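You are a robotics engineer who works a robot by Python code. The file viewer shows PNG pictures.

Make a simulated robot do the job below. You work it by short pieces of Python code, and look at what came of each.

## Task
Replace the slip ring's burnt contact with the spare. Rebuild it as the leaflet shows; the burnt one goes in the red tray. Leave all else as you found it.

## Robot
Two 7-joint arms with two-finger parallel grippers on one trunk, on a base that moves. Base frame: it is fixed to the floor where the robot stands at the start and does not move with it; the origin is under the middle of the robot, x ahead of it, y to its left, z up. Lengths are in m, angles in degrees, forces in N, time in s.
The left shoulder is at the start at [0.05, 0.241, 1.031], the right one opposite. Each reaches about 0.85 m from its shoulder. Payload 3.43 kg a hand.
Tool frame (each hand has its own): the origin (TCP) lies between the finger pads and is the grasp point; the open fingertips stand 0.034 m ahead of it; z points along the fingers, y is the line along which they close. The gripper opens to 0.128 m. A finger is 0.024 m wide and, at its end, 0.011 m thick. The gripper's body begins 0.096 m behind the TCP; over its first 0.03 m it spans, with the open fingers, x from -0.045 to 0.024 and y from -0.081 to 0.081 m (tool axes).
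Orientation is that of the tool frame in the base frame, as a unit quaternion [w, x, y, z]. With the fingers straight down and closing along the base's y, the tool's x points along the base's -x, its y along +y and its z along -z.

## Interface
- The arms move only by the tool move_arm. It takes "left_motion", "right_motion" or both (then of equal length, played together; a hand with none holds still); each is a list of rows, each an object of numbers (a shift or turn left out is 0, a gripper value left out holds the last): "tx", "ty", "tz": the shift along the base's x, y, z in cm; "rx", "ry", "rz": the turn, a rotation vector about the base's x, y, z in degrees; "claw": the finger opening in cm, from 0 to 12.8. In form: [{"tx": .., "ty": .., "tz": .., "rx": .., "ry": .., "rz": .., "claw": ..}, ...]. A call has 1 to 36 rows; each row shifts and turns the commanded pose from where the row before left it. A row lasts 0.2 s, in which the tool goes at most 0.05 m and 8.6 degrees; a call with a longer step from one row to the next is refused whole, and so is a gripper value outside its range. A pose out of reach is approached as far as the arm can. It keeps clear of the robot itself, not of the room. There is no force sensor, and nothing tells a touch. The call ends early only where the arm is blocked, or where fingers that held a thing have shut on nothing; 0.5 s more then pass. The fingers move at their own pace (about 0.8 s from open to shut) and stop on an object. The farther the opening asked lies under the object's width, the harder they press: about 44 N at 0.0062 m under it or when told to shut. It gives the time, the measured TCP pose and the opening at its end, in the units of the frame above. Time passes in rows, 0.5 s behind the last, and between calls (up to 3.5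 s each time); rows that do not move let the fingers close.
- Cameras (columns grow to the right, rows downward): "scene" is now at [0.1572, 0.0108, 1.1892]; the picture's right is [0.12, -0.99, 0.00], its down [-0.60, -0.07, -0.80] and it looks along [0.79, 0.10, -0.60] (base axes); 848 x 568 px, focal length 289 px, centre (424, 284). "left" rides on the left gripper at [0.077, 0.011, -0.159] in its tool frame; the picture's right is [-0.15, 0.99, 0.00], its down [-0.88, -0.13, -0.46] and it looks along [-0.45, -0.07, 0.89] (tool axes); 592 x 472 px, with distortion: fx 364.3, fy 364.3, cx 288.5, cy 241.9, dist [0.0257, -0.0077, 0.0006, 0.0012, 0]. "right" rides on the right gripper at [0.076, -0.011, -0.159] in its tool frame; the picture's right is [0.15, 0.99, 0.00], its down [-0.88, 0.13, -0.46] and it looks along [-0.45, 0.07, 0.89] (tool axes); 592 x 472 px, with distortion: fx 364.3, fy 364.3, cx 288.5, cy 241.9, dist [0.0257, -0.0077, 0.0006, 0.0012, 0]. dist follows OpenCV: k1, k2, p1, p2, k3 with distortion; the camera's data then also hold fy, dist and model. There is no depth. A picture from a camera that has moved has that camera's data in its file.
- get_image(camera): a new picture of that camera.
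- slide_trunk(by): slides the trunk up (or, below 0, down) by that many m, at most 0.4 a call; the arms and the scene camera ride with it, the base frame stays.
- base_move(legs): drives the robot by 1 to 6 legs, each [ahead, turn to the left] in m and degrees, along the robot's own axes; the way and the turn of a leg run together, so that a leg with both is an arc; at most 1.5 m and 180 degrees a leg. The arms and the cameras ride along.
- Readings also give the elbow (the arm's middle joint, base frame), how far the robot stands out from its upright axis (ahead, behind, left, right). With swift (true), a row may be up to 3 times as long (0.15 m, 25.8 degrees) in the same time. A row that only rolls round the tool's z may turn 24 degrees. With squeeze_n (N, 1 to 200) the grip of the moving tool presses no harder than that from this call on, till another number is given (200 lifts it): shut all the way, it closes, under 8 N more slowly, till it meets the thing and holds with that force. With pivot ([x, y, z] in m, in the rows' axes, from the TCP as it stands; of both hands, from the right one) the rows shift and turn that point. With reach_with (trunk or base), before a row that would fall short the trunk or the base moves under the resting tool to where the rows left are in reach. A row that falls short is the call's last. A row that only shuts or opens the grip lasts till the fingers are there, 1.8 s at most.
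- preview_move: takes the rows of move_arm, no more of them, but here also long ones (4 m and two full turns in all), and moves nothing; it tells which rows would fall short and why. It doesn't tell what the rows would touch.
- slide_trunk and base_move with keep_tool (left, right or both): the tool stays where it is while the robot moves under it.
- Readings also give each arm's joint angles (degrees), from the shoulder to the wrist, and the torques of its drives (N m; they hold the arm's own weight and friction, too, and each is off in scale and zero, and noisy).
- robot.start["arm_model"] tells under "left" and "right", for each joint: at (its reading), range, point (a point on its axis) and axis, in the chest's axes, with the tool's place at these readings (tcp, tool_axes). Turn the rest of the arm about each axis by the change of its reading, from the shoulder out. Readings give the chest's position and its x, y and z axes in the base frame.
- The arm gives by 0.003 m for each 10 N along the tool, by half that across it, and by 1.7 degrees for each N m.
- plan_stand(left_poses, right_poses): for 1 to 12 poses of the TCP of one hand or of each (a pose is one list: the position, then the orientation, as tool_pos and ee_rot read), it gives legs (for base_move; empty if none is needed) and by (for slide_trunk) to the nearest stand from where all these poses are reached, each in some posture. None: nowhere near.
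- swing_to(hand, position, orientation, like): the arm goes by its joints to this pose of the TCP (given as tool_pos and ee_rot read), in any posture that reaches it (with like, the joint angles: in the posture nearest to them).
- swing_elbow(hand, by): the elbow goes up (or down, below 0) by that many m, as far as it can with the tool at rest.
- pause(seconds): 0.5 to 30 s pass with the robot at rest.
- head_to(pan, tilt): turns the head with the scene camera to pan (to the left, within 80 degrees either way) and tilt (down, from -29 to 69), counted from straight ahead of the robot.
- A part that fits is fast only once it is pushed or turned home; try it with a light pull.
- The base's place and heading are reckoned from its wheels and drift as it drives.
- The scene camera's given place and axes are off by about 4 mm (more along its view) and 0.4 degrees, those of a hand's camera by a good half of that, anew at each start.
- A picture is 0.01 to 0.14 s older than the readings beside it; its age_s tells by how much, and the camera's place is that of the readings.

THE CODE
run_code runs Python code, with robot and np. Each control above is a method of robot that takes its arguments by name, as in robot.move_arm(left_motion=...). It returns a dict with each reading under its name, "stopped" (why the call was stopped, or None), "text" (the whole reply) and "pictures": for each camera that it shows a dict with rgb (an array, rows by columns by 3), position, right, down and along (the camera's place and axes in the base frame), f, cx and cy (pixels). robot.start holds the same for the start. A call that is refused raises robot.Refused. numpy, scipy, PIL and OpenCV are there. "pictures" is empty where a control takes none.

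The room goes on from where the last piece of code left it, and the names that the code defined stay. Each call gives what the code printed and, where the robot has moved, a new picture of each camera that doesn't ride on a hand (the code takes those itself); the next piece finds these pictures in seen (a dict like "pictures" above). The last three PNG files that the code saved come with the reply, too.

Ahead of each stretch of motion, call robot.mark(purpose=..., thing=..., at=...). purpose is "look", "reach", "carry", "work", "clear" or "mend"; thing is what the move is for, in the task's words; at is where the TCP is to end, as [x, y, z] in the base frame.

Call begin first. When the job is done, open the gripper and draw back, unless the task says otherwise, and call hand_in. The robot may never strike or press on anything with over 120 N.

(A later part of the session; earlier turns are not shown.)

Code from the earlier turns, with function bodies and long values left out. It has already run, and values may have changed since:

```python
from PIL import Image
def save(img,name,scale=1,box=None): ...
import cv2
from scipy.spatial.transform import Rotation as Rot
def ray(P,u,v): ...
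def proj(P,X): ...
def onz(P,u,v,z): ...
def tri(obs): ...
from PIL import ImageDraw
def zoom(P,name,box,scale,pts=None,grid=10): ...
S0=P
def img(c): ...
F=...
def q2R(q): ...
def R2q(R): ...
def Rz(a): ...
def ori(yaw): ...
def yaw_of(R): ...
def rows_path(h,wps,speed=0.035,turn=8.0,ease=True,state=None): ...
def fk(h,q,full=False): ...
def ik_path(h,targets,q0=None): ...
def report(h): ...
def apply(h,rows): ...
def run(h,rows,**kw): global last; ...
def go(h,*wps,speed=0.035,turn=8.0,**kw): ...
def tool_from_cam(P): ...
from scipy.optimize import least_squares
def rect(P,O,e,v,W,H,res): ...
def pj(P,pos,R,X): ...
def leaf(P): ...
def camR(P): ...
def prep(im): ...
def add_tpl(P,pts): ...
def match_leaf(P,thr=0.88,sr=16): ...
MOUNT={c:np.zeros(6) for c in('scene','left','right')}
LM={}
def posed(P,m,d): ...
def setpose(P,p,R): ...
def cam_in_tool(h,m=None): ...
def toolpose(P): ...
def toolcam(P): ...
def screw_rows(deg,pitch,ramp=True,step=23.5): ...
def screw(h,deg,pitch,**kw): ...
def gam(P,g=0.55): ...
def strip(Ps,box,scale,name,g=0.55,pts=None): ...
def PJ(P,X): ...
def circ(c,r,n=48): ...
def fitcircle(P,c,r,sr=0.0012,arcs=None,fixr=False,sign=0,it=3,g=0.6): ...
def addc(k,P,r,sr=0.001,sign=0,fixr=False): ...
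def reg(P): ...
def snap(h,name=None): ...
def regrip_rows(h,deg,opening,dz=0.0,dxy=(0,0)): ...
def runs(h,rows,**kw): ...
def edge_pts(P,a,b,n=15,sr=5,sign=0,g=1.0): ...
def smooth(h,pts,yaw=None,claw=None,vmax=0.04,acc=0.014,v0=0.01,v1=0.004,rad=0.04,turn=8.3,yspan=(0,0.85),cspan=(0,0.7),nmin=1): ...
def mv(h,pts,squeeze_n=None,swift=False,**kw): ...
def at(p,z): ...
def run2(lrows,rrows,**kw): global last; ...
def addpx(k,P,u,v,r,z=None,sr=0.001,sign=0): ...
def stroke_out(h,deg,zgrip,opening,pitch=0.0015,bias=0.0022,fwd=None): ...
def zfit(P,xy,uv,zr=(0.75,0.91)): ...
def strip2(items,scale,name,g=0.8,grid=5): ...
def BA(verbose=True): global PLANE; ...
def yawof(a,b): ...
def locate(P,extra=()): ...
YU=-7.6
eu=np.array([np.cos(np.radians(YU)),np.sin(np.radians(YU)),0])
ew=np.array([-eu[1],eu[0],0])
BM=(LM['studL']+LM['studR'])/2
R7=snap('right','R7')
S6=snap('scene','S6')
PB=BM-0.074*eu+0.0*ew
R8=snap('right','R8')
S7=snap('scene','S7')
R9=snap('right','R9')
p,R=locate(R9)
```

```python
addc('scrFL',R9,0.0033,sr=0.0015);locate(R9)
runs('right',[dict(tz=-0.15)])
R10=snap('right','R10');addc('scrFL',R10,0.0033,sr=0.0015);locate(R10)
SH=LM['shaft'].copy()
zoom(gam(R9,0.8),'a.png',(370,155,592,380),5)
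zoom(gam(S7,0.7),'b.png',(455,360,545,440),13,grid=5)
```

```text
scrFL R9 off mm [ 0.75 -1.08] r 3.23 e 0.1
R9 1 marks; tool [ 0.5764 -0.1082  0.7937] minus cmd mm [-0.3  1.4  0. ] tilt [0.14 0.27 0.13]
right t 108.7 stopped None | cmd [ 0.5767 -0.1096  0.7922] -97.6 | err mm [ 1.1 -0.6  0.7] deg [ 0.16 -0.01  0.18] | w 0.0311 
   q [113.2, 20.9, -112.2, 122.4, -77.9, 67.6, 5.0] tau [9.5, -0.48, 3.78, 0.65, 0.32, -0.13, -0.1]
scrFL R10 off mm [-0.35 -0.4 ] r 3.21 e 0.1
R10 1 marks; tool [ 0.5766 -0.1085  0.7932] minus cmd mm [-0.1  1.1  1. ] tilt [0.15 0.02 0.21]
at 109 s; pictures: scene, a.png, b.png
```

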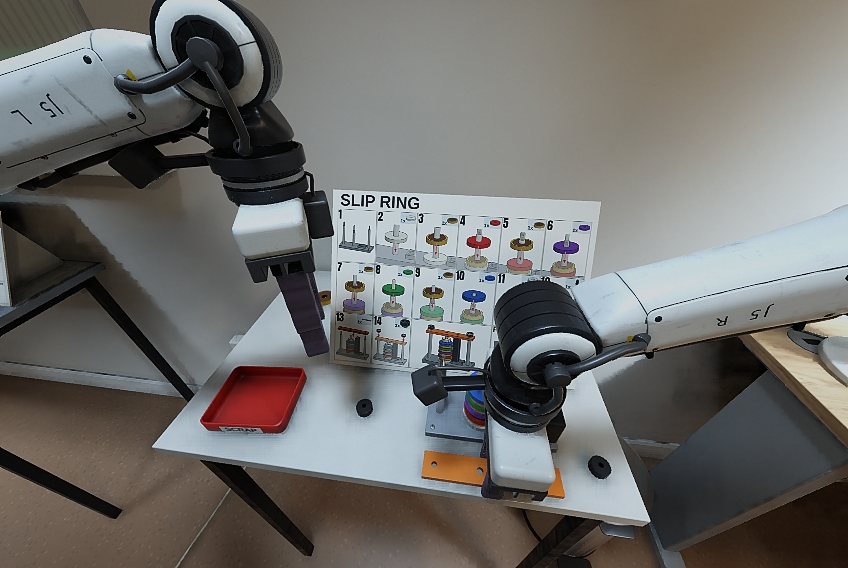

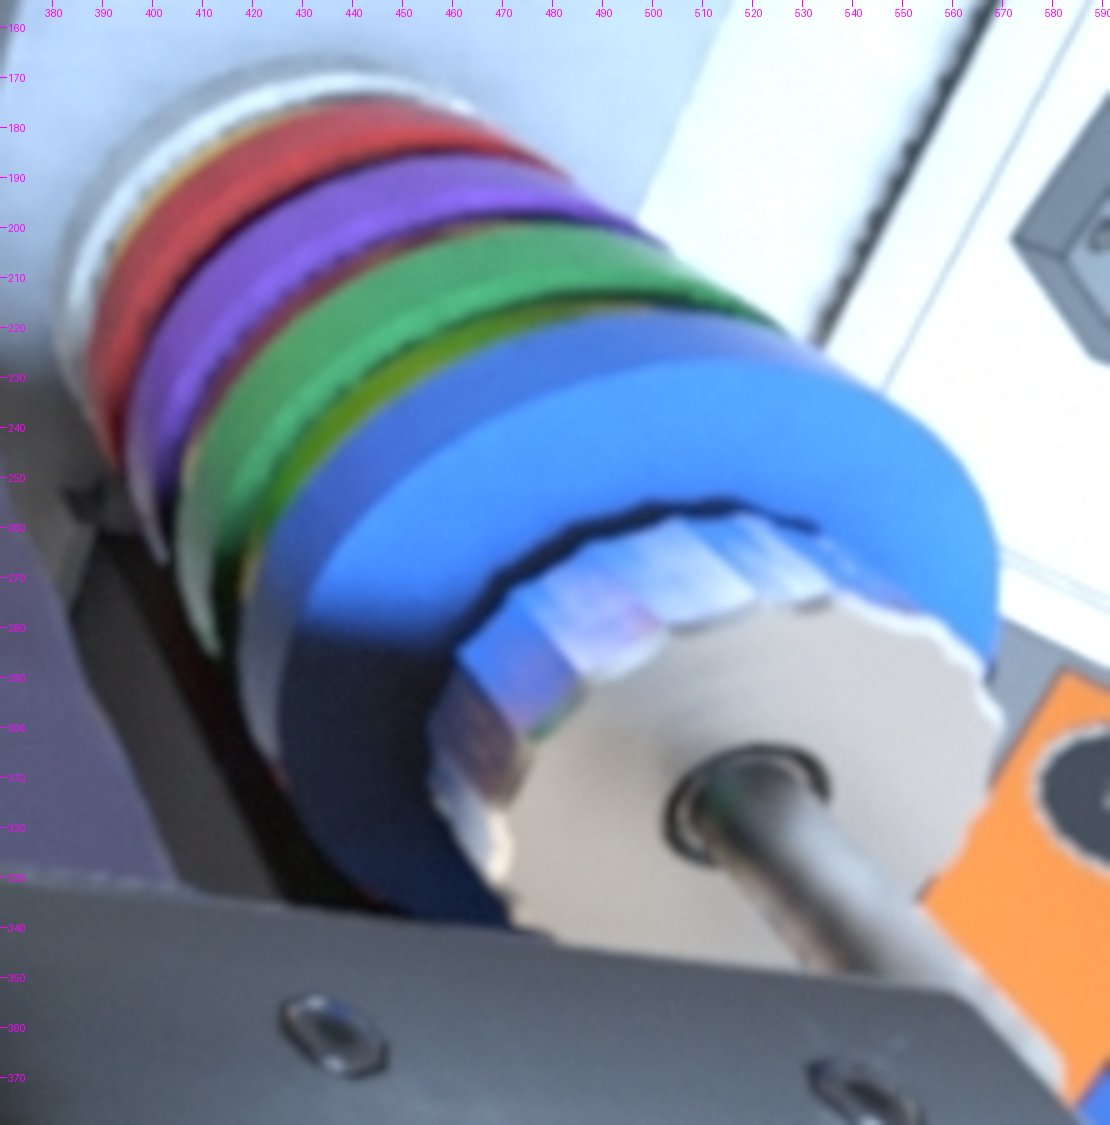

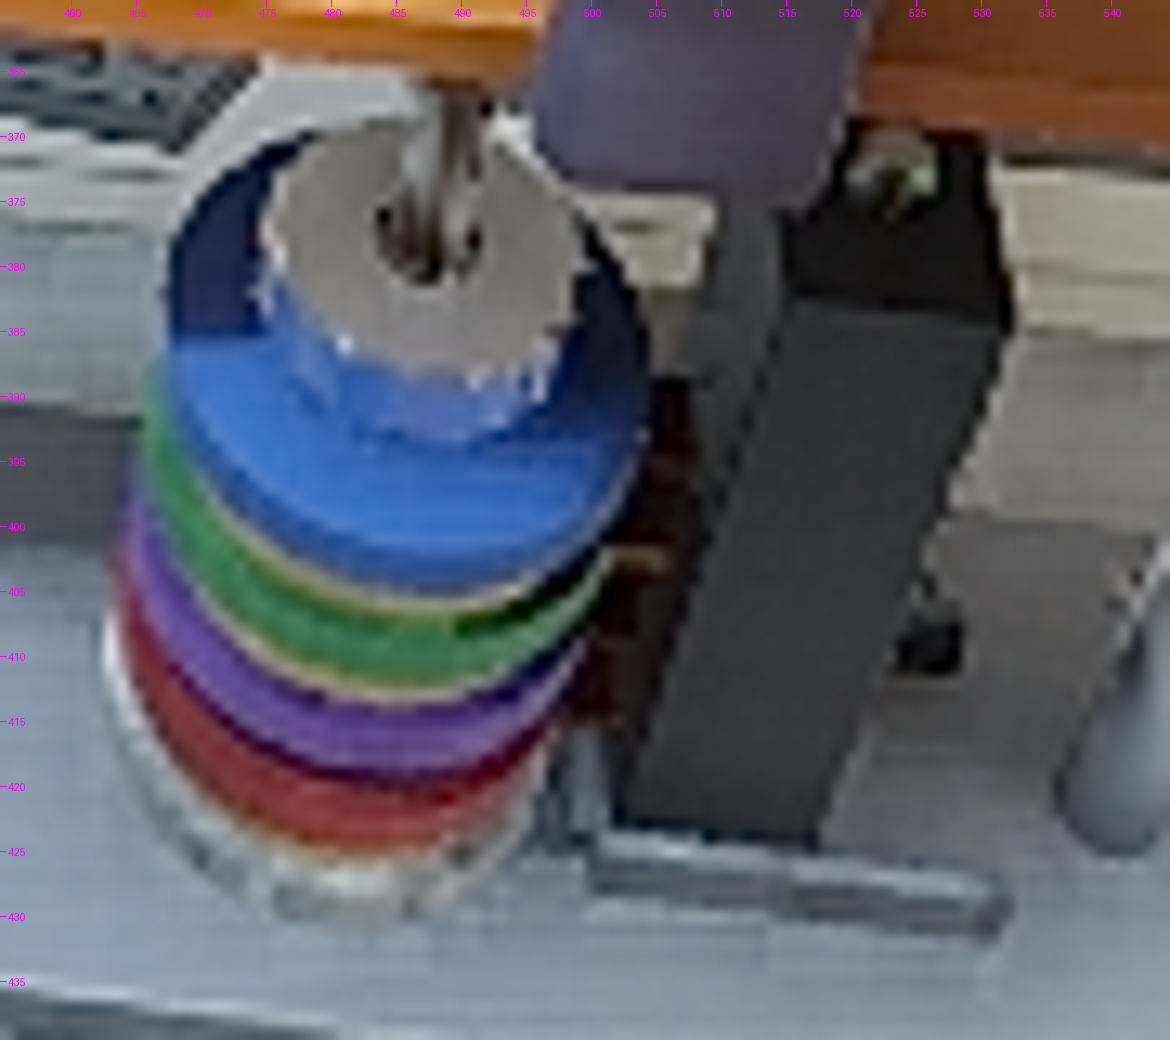

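```python
def fitring(obs,z0,r0,free=True):
    def f(x):
        c=x[2:4] if free else SH[:2]
        return [(np.linalg.norm(onz(P,u,v,x[0])[:2]-c)-x[1])*1000 for P,pts in obs for u,v in pts]
    s=least_squares(f,[z0,r0]+(list(SH[:2]) if free else []),x_scale=0.001);return s.x,np.round(s.fun,2)
print('blue top',*fitring([(R9,[(425,295),(432,270),(450,249),(475,233.5),(510,226),(545,233),(560,246),(569,270)]),(S7,[(467.4,382),(472,373),(504.3,388),(490,401.7),(474,395)])],0.845,0.023))
print('nut top',*fitring([(R9,[(472,325),(476,304),(487,290),(503,282),(521,276),(536,274),(555,280),(569,299),(562,322)]),(S7,[(475,377),(499,381),(488,388.3),(482,369)])],0.86,0.014))
print('nut hole',*fitring([(R9,[(502,318),(510,306.5),(523,303),(533,307),(535,313),(510,327)])],0.86,0.004,False))
def oncyl(P,u,v,r,c=None):
    c=SH if c is None else c
    o,d=ray(P,u,v);a=d[:2]@d[:2];b=(o-c)[:2]@d[:2];cc=(o-c)[:2]@(o-c)[:2]-r*r
    return o+d*(-b-np.sqrt(b*b-a*cc))/a
def unwrap(P,r,z0=0.765,z1=0.865,span=60,c=None,res=0.0001):
    c=SH if c is None else c
    d=P['position']-c;a0=np.arctan2(d[1],d[0]);a,z=np.meshgrid(a0+np.radians(np.linspace(-span,span,300)),np.arange(z1,z0,-res))
    uv=PJ(P,np.stack([c[0]+r*np.cos(a),c[1]+r*np.sin(a),z],-1)).astype(np.float32)
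    im=Image.fromarray(cv2.remap(np.ascontiguousarray(gam(P,0.75)['rgb']),uv[...,0],uv[...,1],cv2.INTER_CUBIC));dr=ImageDraw.Draw(im)
    for zz in np.arange(np.ceil(z0*200)/200,z1,0.005): y=(z1-zz)/res;dr.line([(140,y),(160,y)],fill=(255,255,0));dr.text((165,y-5),'%.3f'%zz,fill=(255,255,0))
    return np.array(im)
save(np.hstack([unwrap(R9,0.023),unwrap(S7,0.023),unwrap(R9,0.014),unwrap(S7,0.014)]),'a.png')
def uw(X): d=np.array(X)-SH;return np.array([d@eu,d@ew,X[2]]).round(4)
for z in(0.872,0.874):print([uw(onz(S7,*p,z)) for p in((515.2,382.5),(532.3,384.5),(530,369))])
print('guide',[uw(onz(S7,*p,0.7685)) for p in((500,428.3),(531,432),(528.5,411.3))],'post',uw(LM['studR']),'pin',uw(LM['pin']))
```

```text
blue top [ 0.8414  0.0249  0.6536 -0.1064] [ 0.58  0.66  0.5   0.44  0.05 -0.02 -0.13  0.42 -0.13  0.04 -0.41 -0.48 -1.51]
nut top [ 0.858   0.0153  0.6529 -0.1057] [-0.29  0.02  0.42 -0.29 -0.19  0.19 -0.11  0.05  0.08  0.37  0.29 -0.18 -0.36]
nut hole [0.8593 0.0051] [ 0.04  0.05 -0.07 -0.05  0.05 -0.01]
[array([-0.011 , -0.0324,  0.872 ]), array([-0.0112, -0.0531,  0.872 ]), array([ 0.012 , -0.0539,  0.872 ])]
[array([-0.0124, -0.0319,  0.874 ]), array([-0.0126, -0.0524,  0.874 ]), array([ 0.0104, -0.0533,  0.874 ])]
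guide [array([-0.0174, -0.0296,  0.7685]), array([-0.0171, -0.0732,  0.7685]), array([ 0.0143, -0.0745,  0.7685])] post [-0.     -0.0883  0.8981] pin [-0.    -0.042  0.883]
at 109 s; pictures: a.png
```

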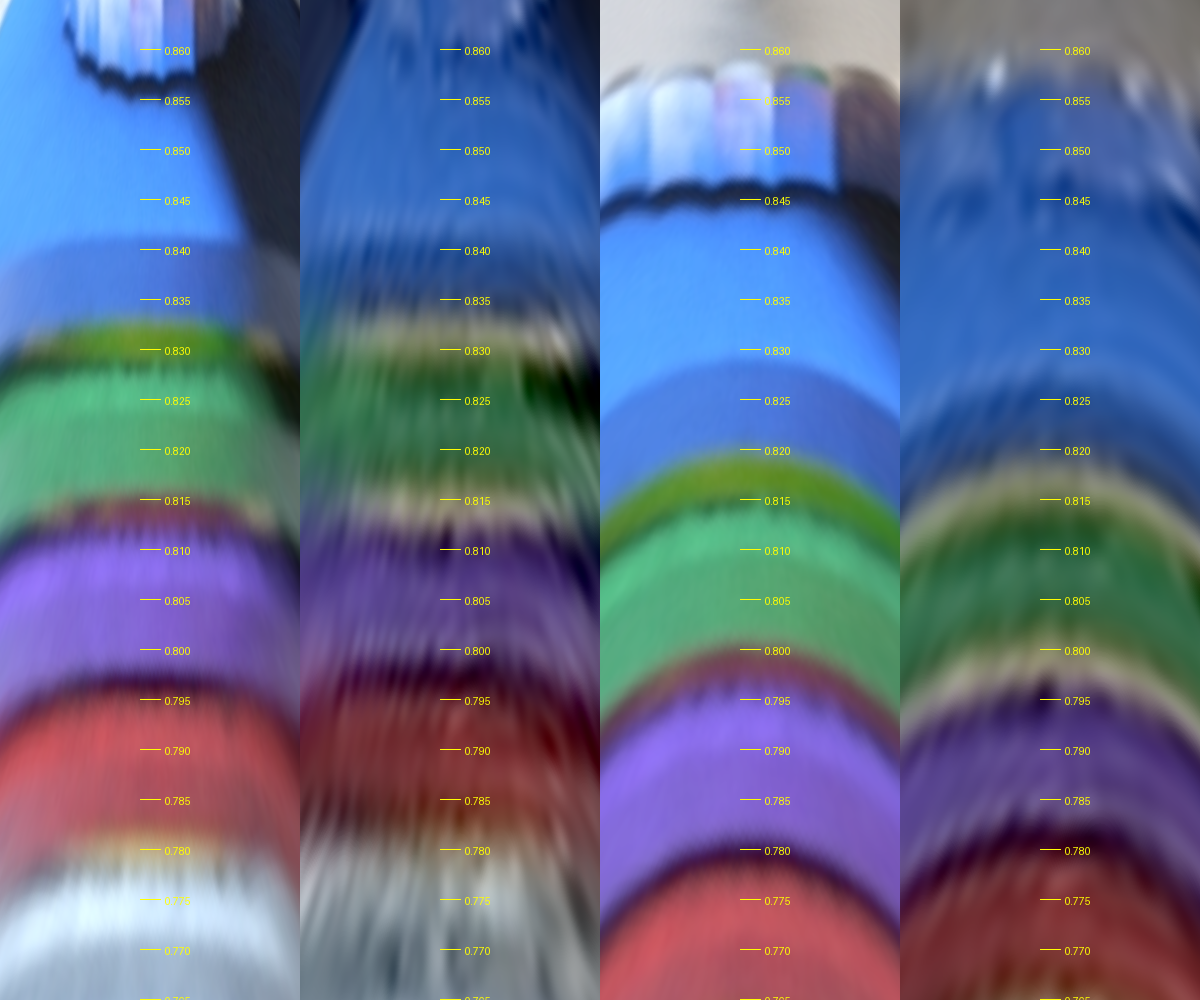

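```python
BK=at(LM['pin'],0.866)
robot.mark(purpose='clear',thing='top bar',at=list(at(PB,0.85)))
runs('right',[dict(claw=4.0),dict(tz=0.8),dict(tz=2.0)])
robot.mark(purpose='reach',thing='brush block',at=list(BK))
mv('right',[at(PB,0.952),at(BK,0.952),at(BK,0.932)],rad=[0.04,0.012],v0=0.025)
R11=snap('right','R11');addc('shaft',R11,0.0028,sign=-1);p,R=locate(R11);save(R11['rgb'],'r.png',2)
S0['cam']='scene';S0['name']='S0';reg(S0)
print(match_leaf(S0))
ks=[(LM[k],o[1:3]) for k in F if k in LM for o in F[k] if o[0] is S0]+[(LM['scrFL'],(472.8,307.2)),(LM['scrFR'],(553.3,320.7))]*3
for k in F:F[k]=[o for o in F[k] if o[0] is not S0]
X=np.array([k[0] for k in ks]);uv=np.array([k[1] for k in ks])
s=least_squares(lambda d:np.r_[((pj(S0,*posed(S0,MOUNT['scene'],d),X)-uv)/0.2).ravel(),d/np.r_[.004,.004,.001,.001,.001,.005]],np.zeros(6),x_scale=0.001);setpose(S0,*posed(S0,MOUNT['scene'],s.x))
save(np.hstack([unwrap(R9,0.0245),unwrap(S7,0.0245),unwrap(S0,0.0245),unwrap(R9,0.015)]),'a.png')
```

```text
right t 110.2 stopped None | cmd [ 0.5767 -0.1096  0.8202] -97.6 | err mm [ 0.1 -0.8  1.3] deg [0.09 0.08 0.18] | w 0.0401 
   q [115.7, 22.2, -109.1, 122.4, -73.8, 70.5, 3.5] tau [10.05, 0.11, 4.59, -0.76, 0.08, 0.07, -0.13]
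9 rows
right t 112.4 stopped None | cmd [ 0.6463 -0.1471  0.932 ] -97.6 | err mm [ 0.2  0.9 -1.8] deg [0.01 0.16 0.18] | w 0.0401 
   q [121.7, 27.4, -102.1, 105.1, -62.2, 86.3, -16.2] tau [11.0, 0.6, 5.15, -1.2, -0.05, 0.0, -0.05]
shaft R11 off mm [-0.22 -0.16] r 2.62 e 0.05
R11 11 marks; tool [ 0.6462 -0.1467  0.931 ] minus cmd mm [-0.1  0.4 -1. ] tilt [0.1  0.02 0.28]
41
at 112 s; pictures: scene, r.png, a.png
```

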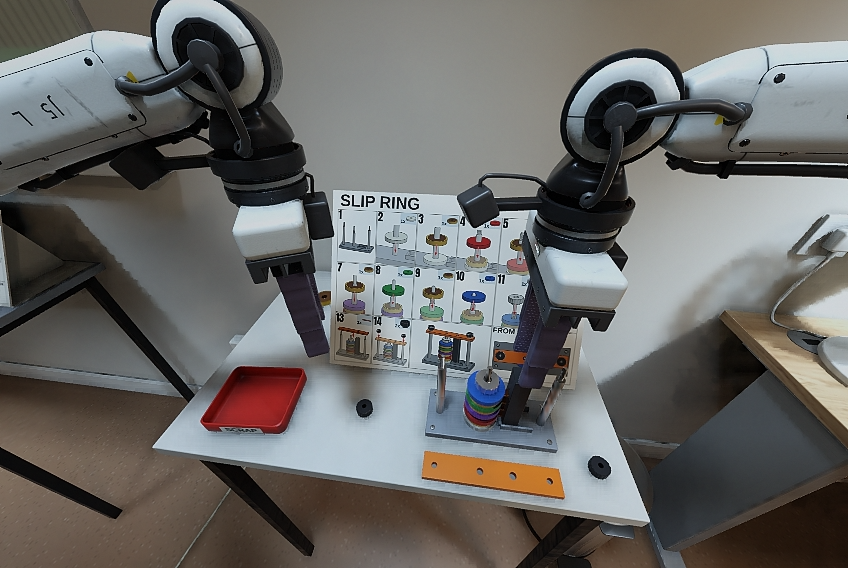

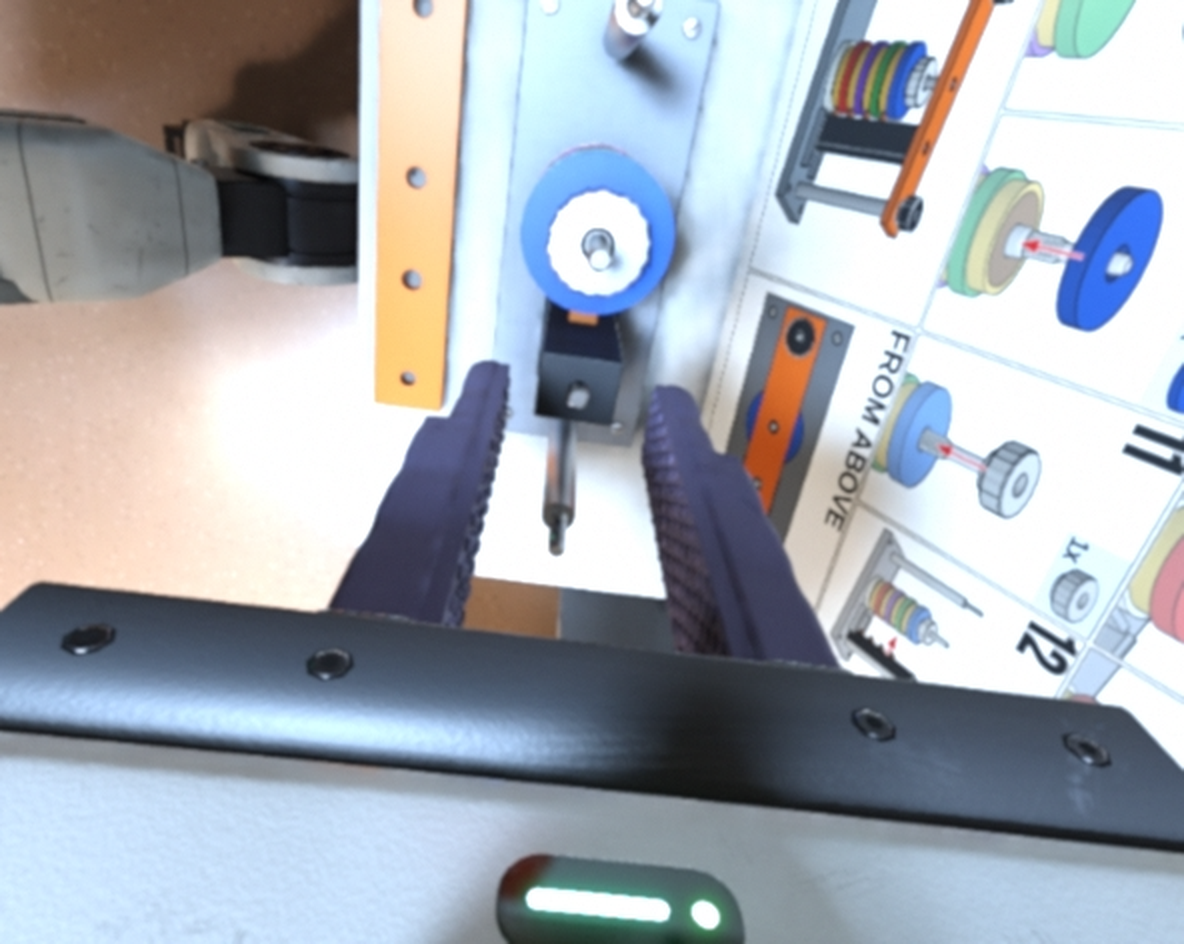

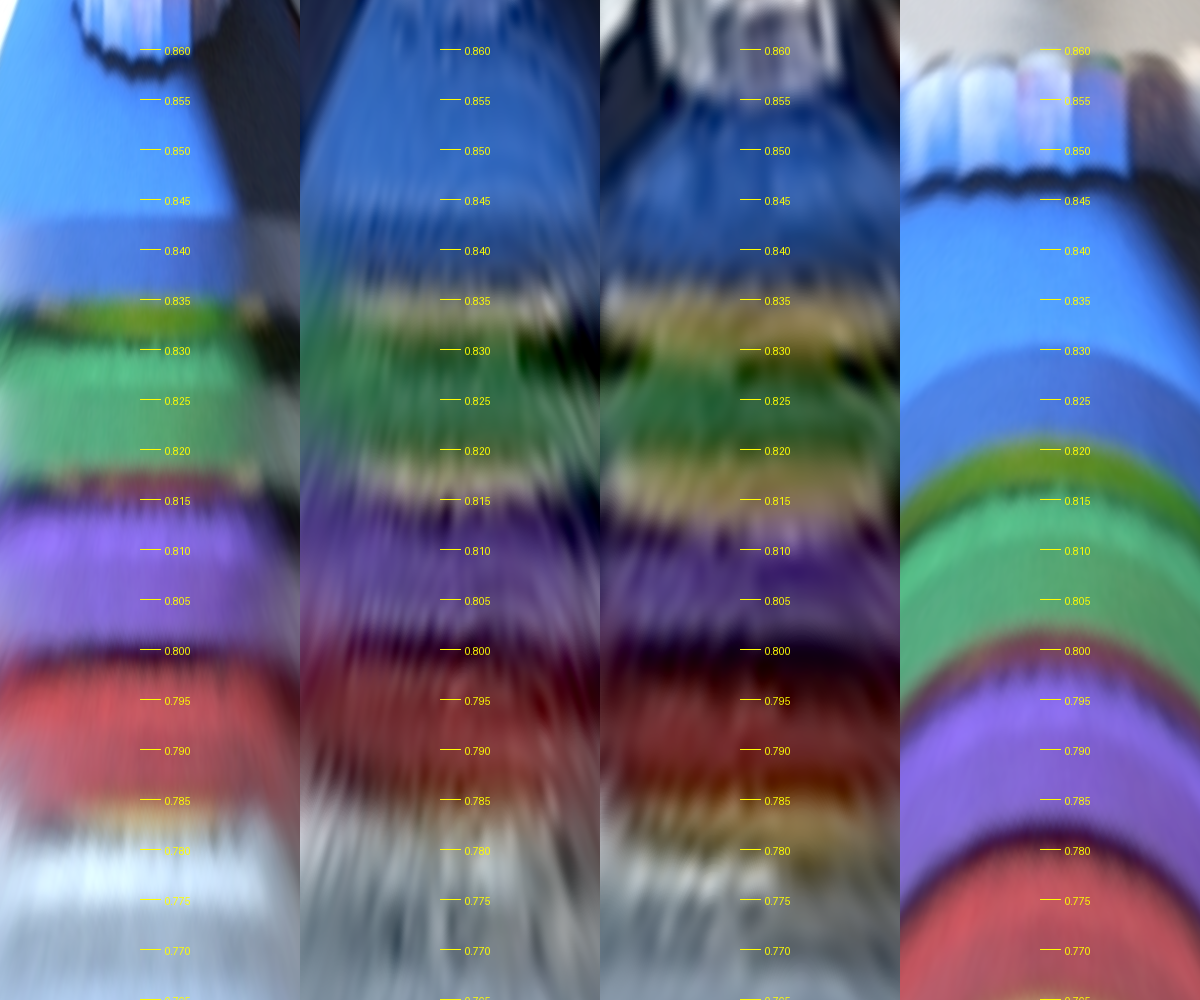

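```python
print(fitcircle(R11,at(SH,0.8435),0.0248),fitcircle(R11,at(SH,0.8595),0.015))
mv('right',[BK],claw=3.4,vmax=0.025)
runs('right',[dict(claw=0)],squeeze_n=30)
R12=snap('right','R12');addc('shaft',R12,0.0028,sign=-1);locate(R12)
BK2=BK-0.020*ew
robot.mark(purpose='work',thing='brush block',at=list(BK2))
go('right',(BK-0.008*ew,None,None,0.003))
R13=snap('right','R13');addc('shaft',R13,0.0028,sign=-1);locate(R13)
strip([R12,R13],(200,70,390,320),4,'a.png',g=0.75)
```

```text
(array([ 0.6521, -0.1058,  0.8435]), np.float64(0.02527207999242784), 0.09273974822634408) (array([ 0.6521, -0.1056,  0.8595]), np.float64(0.015451016129489464), 0.09998822482154174)
5 rows
right t 113.8 stopped None | cmd [ 0.6463 -0.1471  0.866 ] -97.6 | err mm [ 0.1 -0.8  1.7] deg [0.01 0.16 0.18] | w 0.0341 
   q [115.7, 27.5, -106.0, 109.1, -69.4, 79.8, -13.5] tau [10.85, 0.34, 5.11, -0.71, -0.04, -0.04, -0.11]
right t 115.3 stopped None | cmd [ 0.6463 -0.1471  0.866 ] -97.6 | err mm [-0.  -0.9  1.6] deg [ 0.    0.   -0.15] | w 0.0257 
   q [115.7, 27.6, -106.0, 109.2, -69.5, 79.7, -13.1] tau [10.77, -0.13, 5.33, -0.92, 0.1, 0.1, -0.1]
shaft R12 off mm [-1.01  0.62] r 3.0 e 0.11
R12 10 marks; tool [ 0.6465 -0.1469  0.8673] minus cmd mm [0.1 0.1 1.3] tilt [ 0.2  -0.03  0.05]
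right t 116.3 stopped None | cmd [ 0.6453 -0.155   0.866 ] -97.6 | err mm [0.8 0.6 1.2] deg [ 0.08 -0.09 -0.15] | w 0.0257 
   q [116.8, 28.8, -107.1, 110.1, -69.0, 79.0, -13.8] tau [10.61, -0.98, 3.72, -0.61, 0.18, 0.45, -0.07]
shaft R13 off mm [-0.18 -0.23] r 2.8 e 0.1
R13 9 marks; tool [ 0.6449 -0.1538  0.8672] minus cmd mm [-0.4  1.2  1.2] tilt [ 0.39 -0.05 -0.04]
at 116 s; pictures: scene, a.png
```

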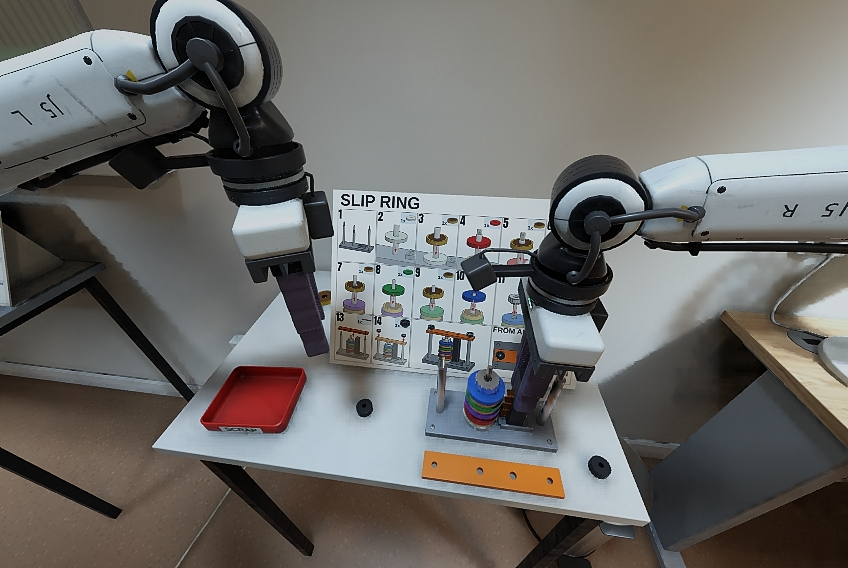

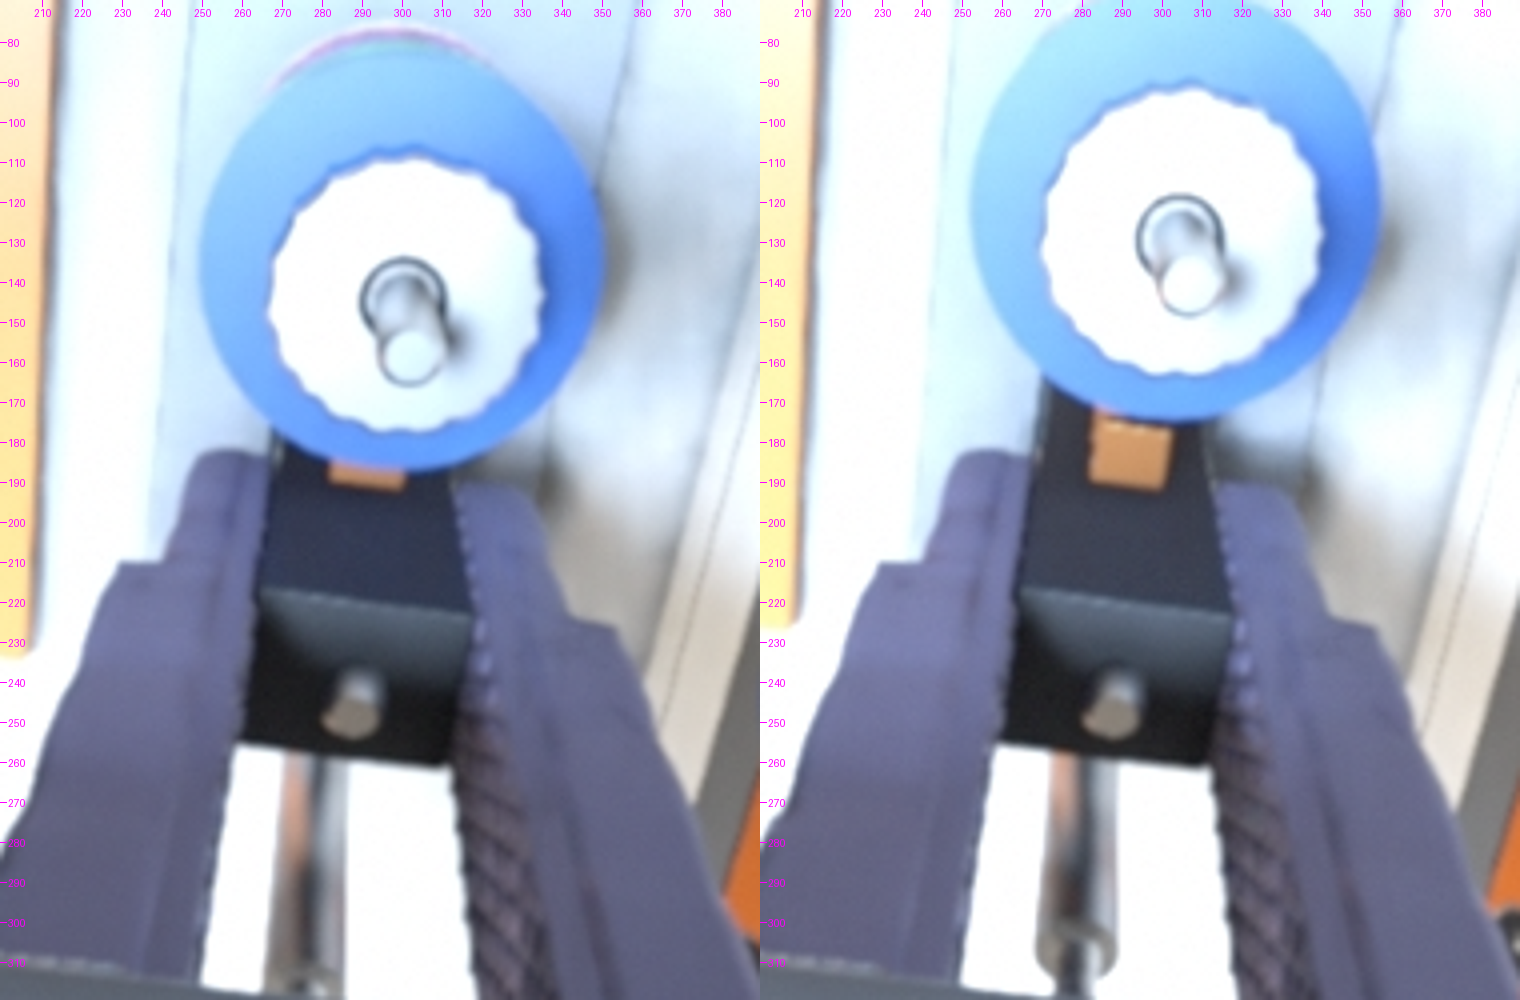

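```python
go('right',(BK2,None,None,0.004))
R14=snap('right','R14');locate(R14)
WR=np.array([0.62,-0.345,0.96])
robot.mark(purpose='clear',thing='brush block',at=list(WR))
runs('right',[dict(claw=4.0),dict(tz=1.0),dict(tz=2.5),dict(tz=3),dict(tz=2)])
R15=snap('right','R15');locate(R15);save(R15['rgb'],'r.png',2)
S8=snap('scene','S8');locate(S8);zoom(gam(S8,0.7),'b.png',(420,330,590,460),7)
```

```text
right t 117.4 stopped None | cmd [ 0.6437 -0.1669  0.866 ] -97.6 | err mm [-0.9  0.4  1. ] deg [ 0.16 -0.01  0.02] | w 0.0257 
   q [117.0, 31.1, -107.4, 111.3, -69.5, 79.4, -14.8] tau [10.14, 0.19, 3.86, -0.5, 0.16, 0.78, -0.2]
R14 10 marks; tool [ 0.6433 -0.1657  0.8671] minus cmd mm [-0.4  1.2  1.1] tilt [ 0.24 -0.07 -0.04]
right t 119.3 stopped None | cmd [ 0.6437 -0.1669  0.951 ] -97.6 | err mm [-3.5  0.5  0.5] deg [ 0.16 -0.01  0.02] | w 0.0403 
   q [124.4, 30.8, -101.6, 105.7, -60.2, 88.7, -18.2] tau [10.12, -1.06, 4.83, -2.0, 0.0, 0.05, -0.11]
R15 11 marks; tool [ 0.6415 -0.1661  0.952 ] minus cmd mm [-2.2  0.8  1. ] tilt [ 0.29 -0.09  0.01]
at 119 s; pictures: scene, r.png, b.png
```

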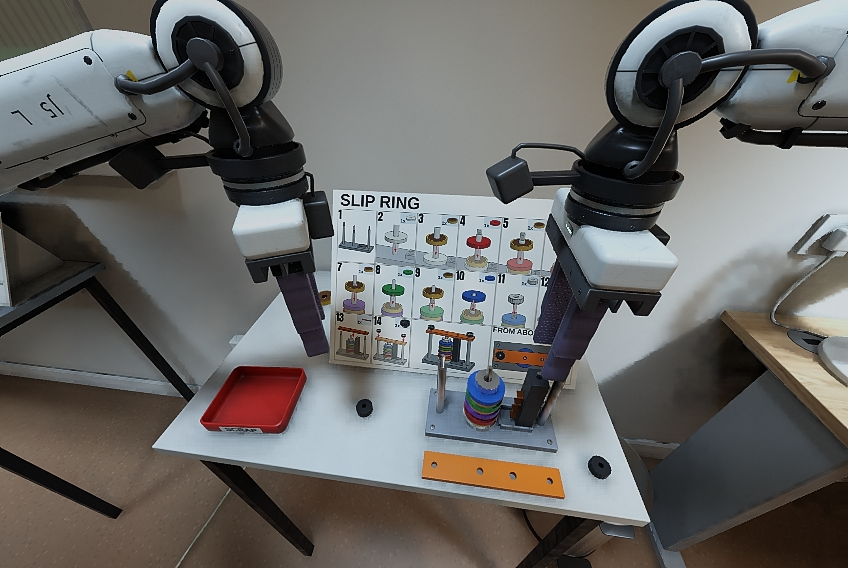

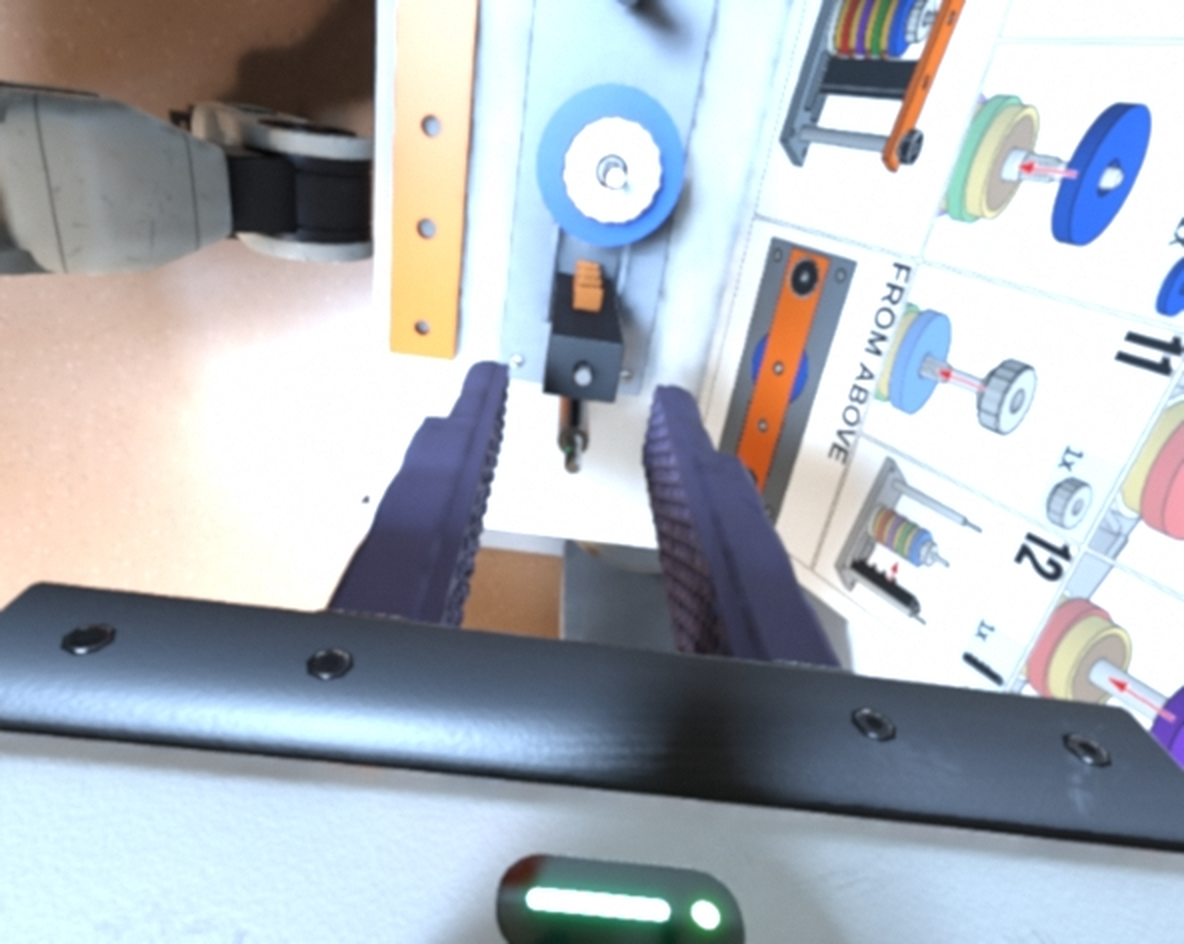

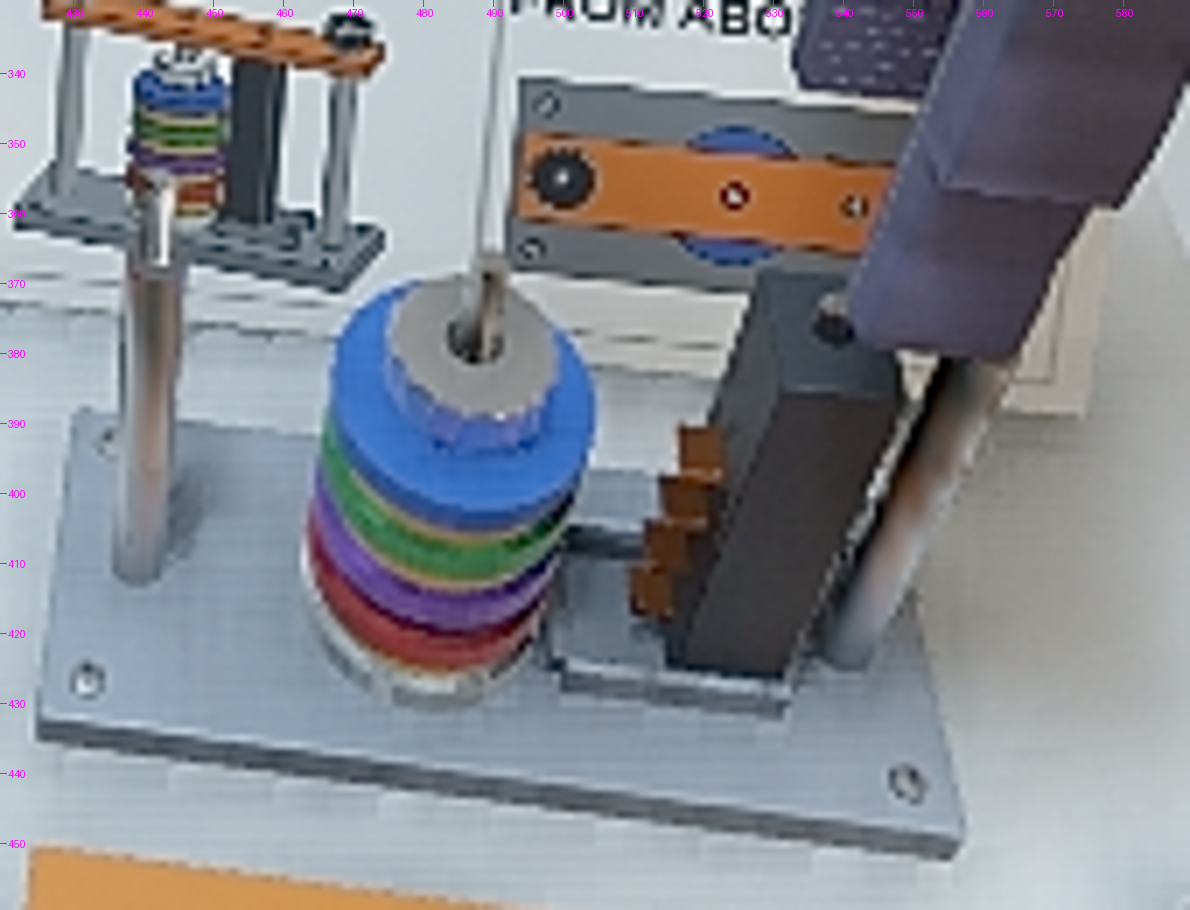

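```python
SH=np.array([0.6520,-0.1055,0.8844])
Q=toolcam(R15)
def onx(Q,u,v,x): o,d=ray(Q,u,v);return o+d*(x-o[0])/d[0]
print('finger outline',[onx(Q,u/2,v/2,0.012) for u,v in((470,368),(445,415),(425,418),(395,480),(362,540),(335,605))])
robot.mark(purpose='reach',thing='clamp nut',at=list(at(SH,0.8835)))
rr=smooth('right',[WR],claw=6.4,v1=0.01)
lr=[{'tz':0.0}]+smooth('left',[at(SH,0.958),at(SH,0.935)],rad=0.015,yaw=-74,claw=4.2,yspan=(0.5,0.9))
print(robot.preview_move(left_motion=lr+[dict(tz=-5.1)]+[dict(rz=41)]*8,right_motion=rr+[{'tz':0.0}]*(len(lr)+9-len(rr)))['text'])
run2(lr,rr)
L14=snap('left','L14');addc('shaft',L14,0.0028,sr=0.0012);p,R=locate(L14);save(L14['rgb'],'l.png',2)
print(fitcircle(L14,at(SH,0.8435),0.025),fitcircle(L14,at(SH,0.8595),0.015))
```

```text
finger outline [array([ 0.012 , -0.0306,  0.0266]), array([ 0.012 , -0.0319, -0.0075]), array([ 0.012 , -0.0358, -0.0106]), array([ 0.012 , -0.0358, -0.041 ]), array([ 0.012 , -0.0363, -0.0623]), array([ 0.012 , -0.0356, -0.0792])]
every row is in reach
left t 122.1 stopped None | cmd [ 0.652  -0.1055  0.935 ] -74.0 | err mm [-0.3  0.  -1.7] deg [-0.21  0.3   0.01] | w 0.0425 
   q [107.5, 5.7, -84.8, 87.8, -72.4, 97.2, -162.7] tau [11.08, 1.75, 4.33, -1.97, -0.01, 0.14, 0.08]
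right t 122.1 stopped None | cmd [ 0.62  -0.345  0.96 ] -97.6 | err mm [-0.1  0.  -0.6] deg [ 0.16 -0.01  0.02] | w 0.0641 
   q [127.0, 59.5, -103.8, 110.0, -66.3, 100.7, -39.1] tau [9.17, -5.47, 4.93, -1.03, 0.01, 0.07, -0.1]
shaft L14 off mm [ 0.24 -0.52] r 2.45 e 0.09
L14 8 marks; tool [ 0.6512 -0.1053  0.9342] minus cmd mm [-0.8  0.2 -0.8] tilt [-0.04  0.25 -0.02]
(array([ 0.652 , -0.1058,  0.8435]), np.float64(0.025314634183211282), 0.07102559181138277) (array([ 0.6521, -0.1058,  0.8595]), np.float64(0.015443609082240335), 0.11387111757692218)
at 122 s; pictures: scene, l.png
```

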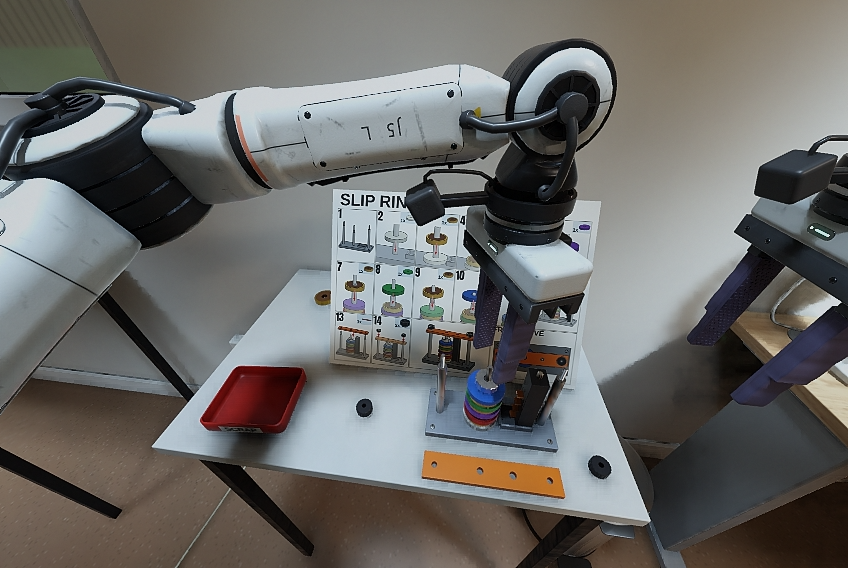

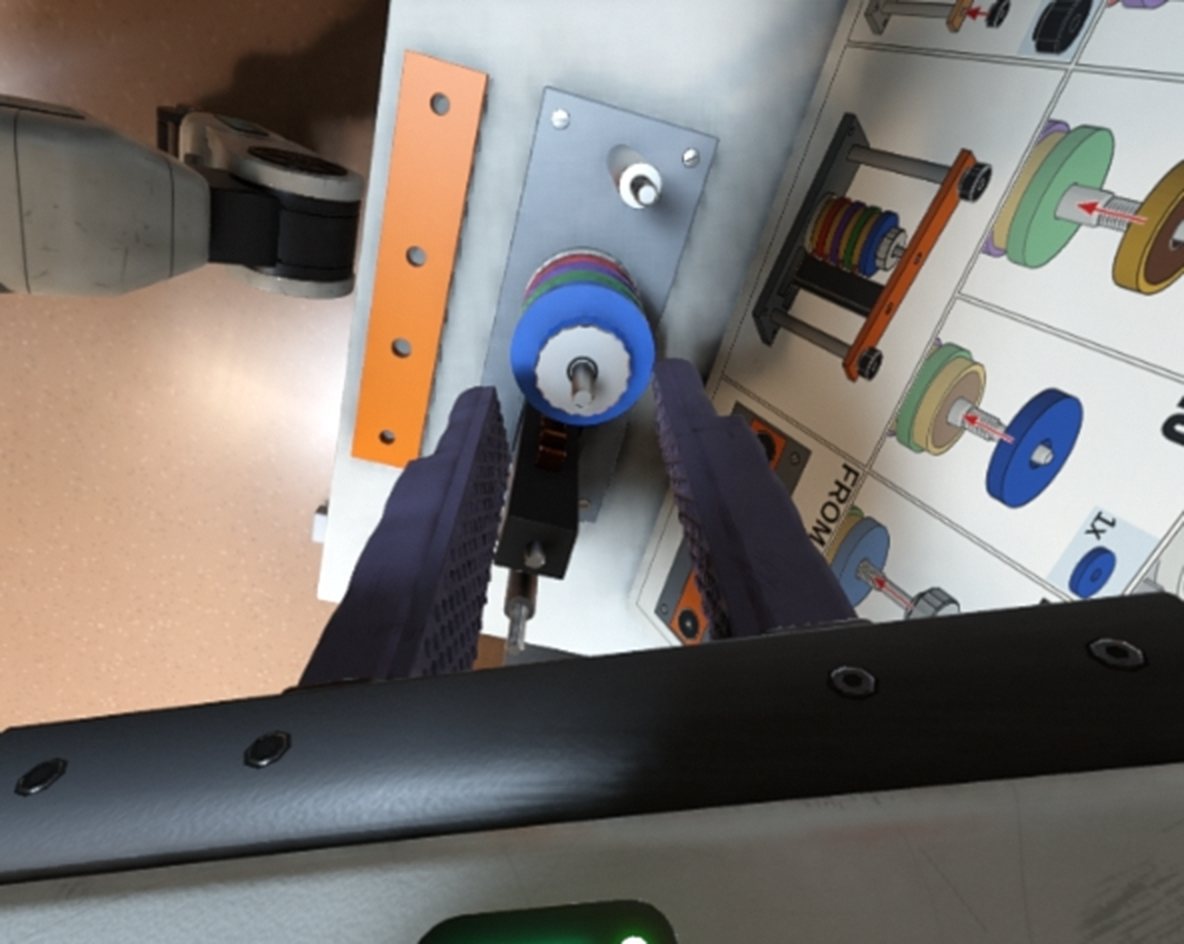

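```python
SH=np.array([0.6521,-0.1057,0.8844])
mv('left',[[0.6523,-0.1058,0.884]],yaw=-76,claw=3.9,vmax=0.02)
runs('left',[dict(claw=0)],squeeze_n=35)
def lsnap(name,h='left',scr=('scrFL','scrBL')):
    P=snap(h,name)
    for k in scr:
        c,rr,e=fitcircle(P,LM[k],0.0032,0.0014)
        if 0.0027<rr<0.0037 and e<0.13 and np.linalg.norm(c-LM[k])<0.002:F[k].append((P,*PJ(P,c)))
    p,R=locate(P);P['tp']=(p,R);return P
L15=lsnap('L15')
robot.mark(purpose='work',thing='clamp nut',at=list(at(SH,0.892)))
runs('left',screw_rows(330,0.0022))
L16=lsnap('L16')
strip([L15,L16],(220,140,360,280),5,'a.png',g=0.75)
```

```text
5 rows
left t 123.3 stopped None | cmd [ 0.6523 -0.1058  0.884 ] -76.0 | err mm [-0.5  0.3 -1.6] deg [-0.07 -0.09  0.13] | w 0.0394 
   q [103.8, 6.3, -89.3, 91.6, -76.4, 91.7, -162.9] tau [11.78, 0.56, 4.79, -2.57, -0.04, 0.17, 0.0]
left t 124.3 stopped None | cmd [ 0.6523 -0.1058  0.884 ] -76.0 | err mm [-0.7  0.4 -1.3] deg [ 0.02 -0.16 -0.19] | w 0.0303 
   q [103.7, 6.3, -89.3, 91.5, -76.5, 91.8, -163.3] tau [11.4, -0.17, 4.85, -1.37, 0.7, 0.06, 0.22]
L15 8 marks; tool [ 0.6521 -0.1055  0.8827] minus cmd mm [-0.2  0.3 -1.3] tilt [ 0.03 -0.32 -0.05]
left t 127.9 stopped None | cmd [ 0.6523 -0.1058  0.886 ] 254.0 | err mm [-0.4  0.3 -2.1] deg [-0.16  0.02  0.31] | w 0.0304 
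   q [138.1, -5.4, -127.8, 91.4, -33.7, 61.1, 145.1] tau [10.29, 3.49, 2.63, -4.79, 0.76, 0.47, 0.11]
L16 9 marks; tool [ 0.6521 -0.1056  0.8841] minus cmd mm [-0.2  0.2 -1.9] tilt [-0.05 -0.13  0.27]
at 128 s; pictures: scene, a.png
```

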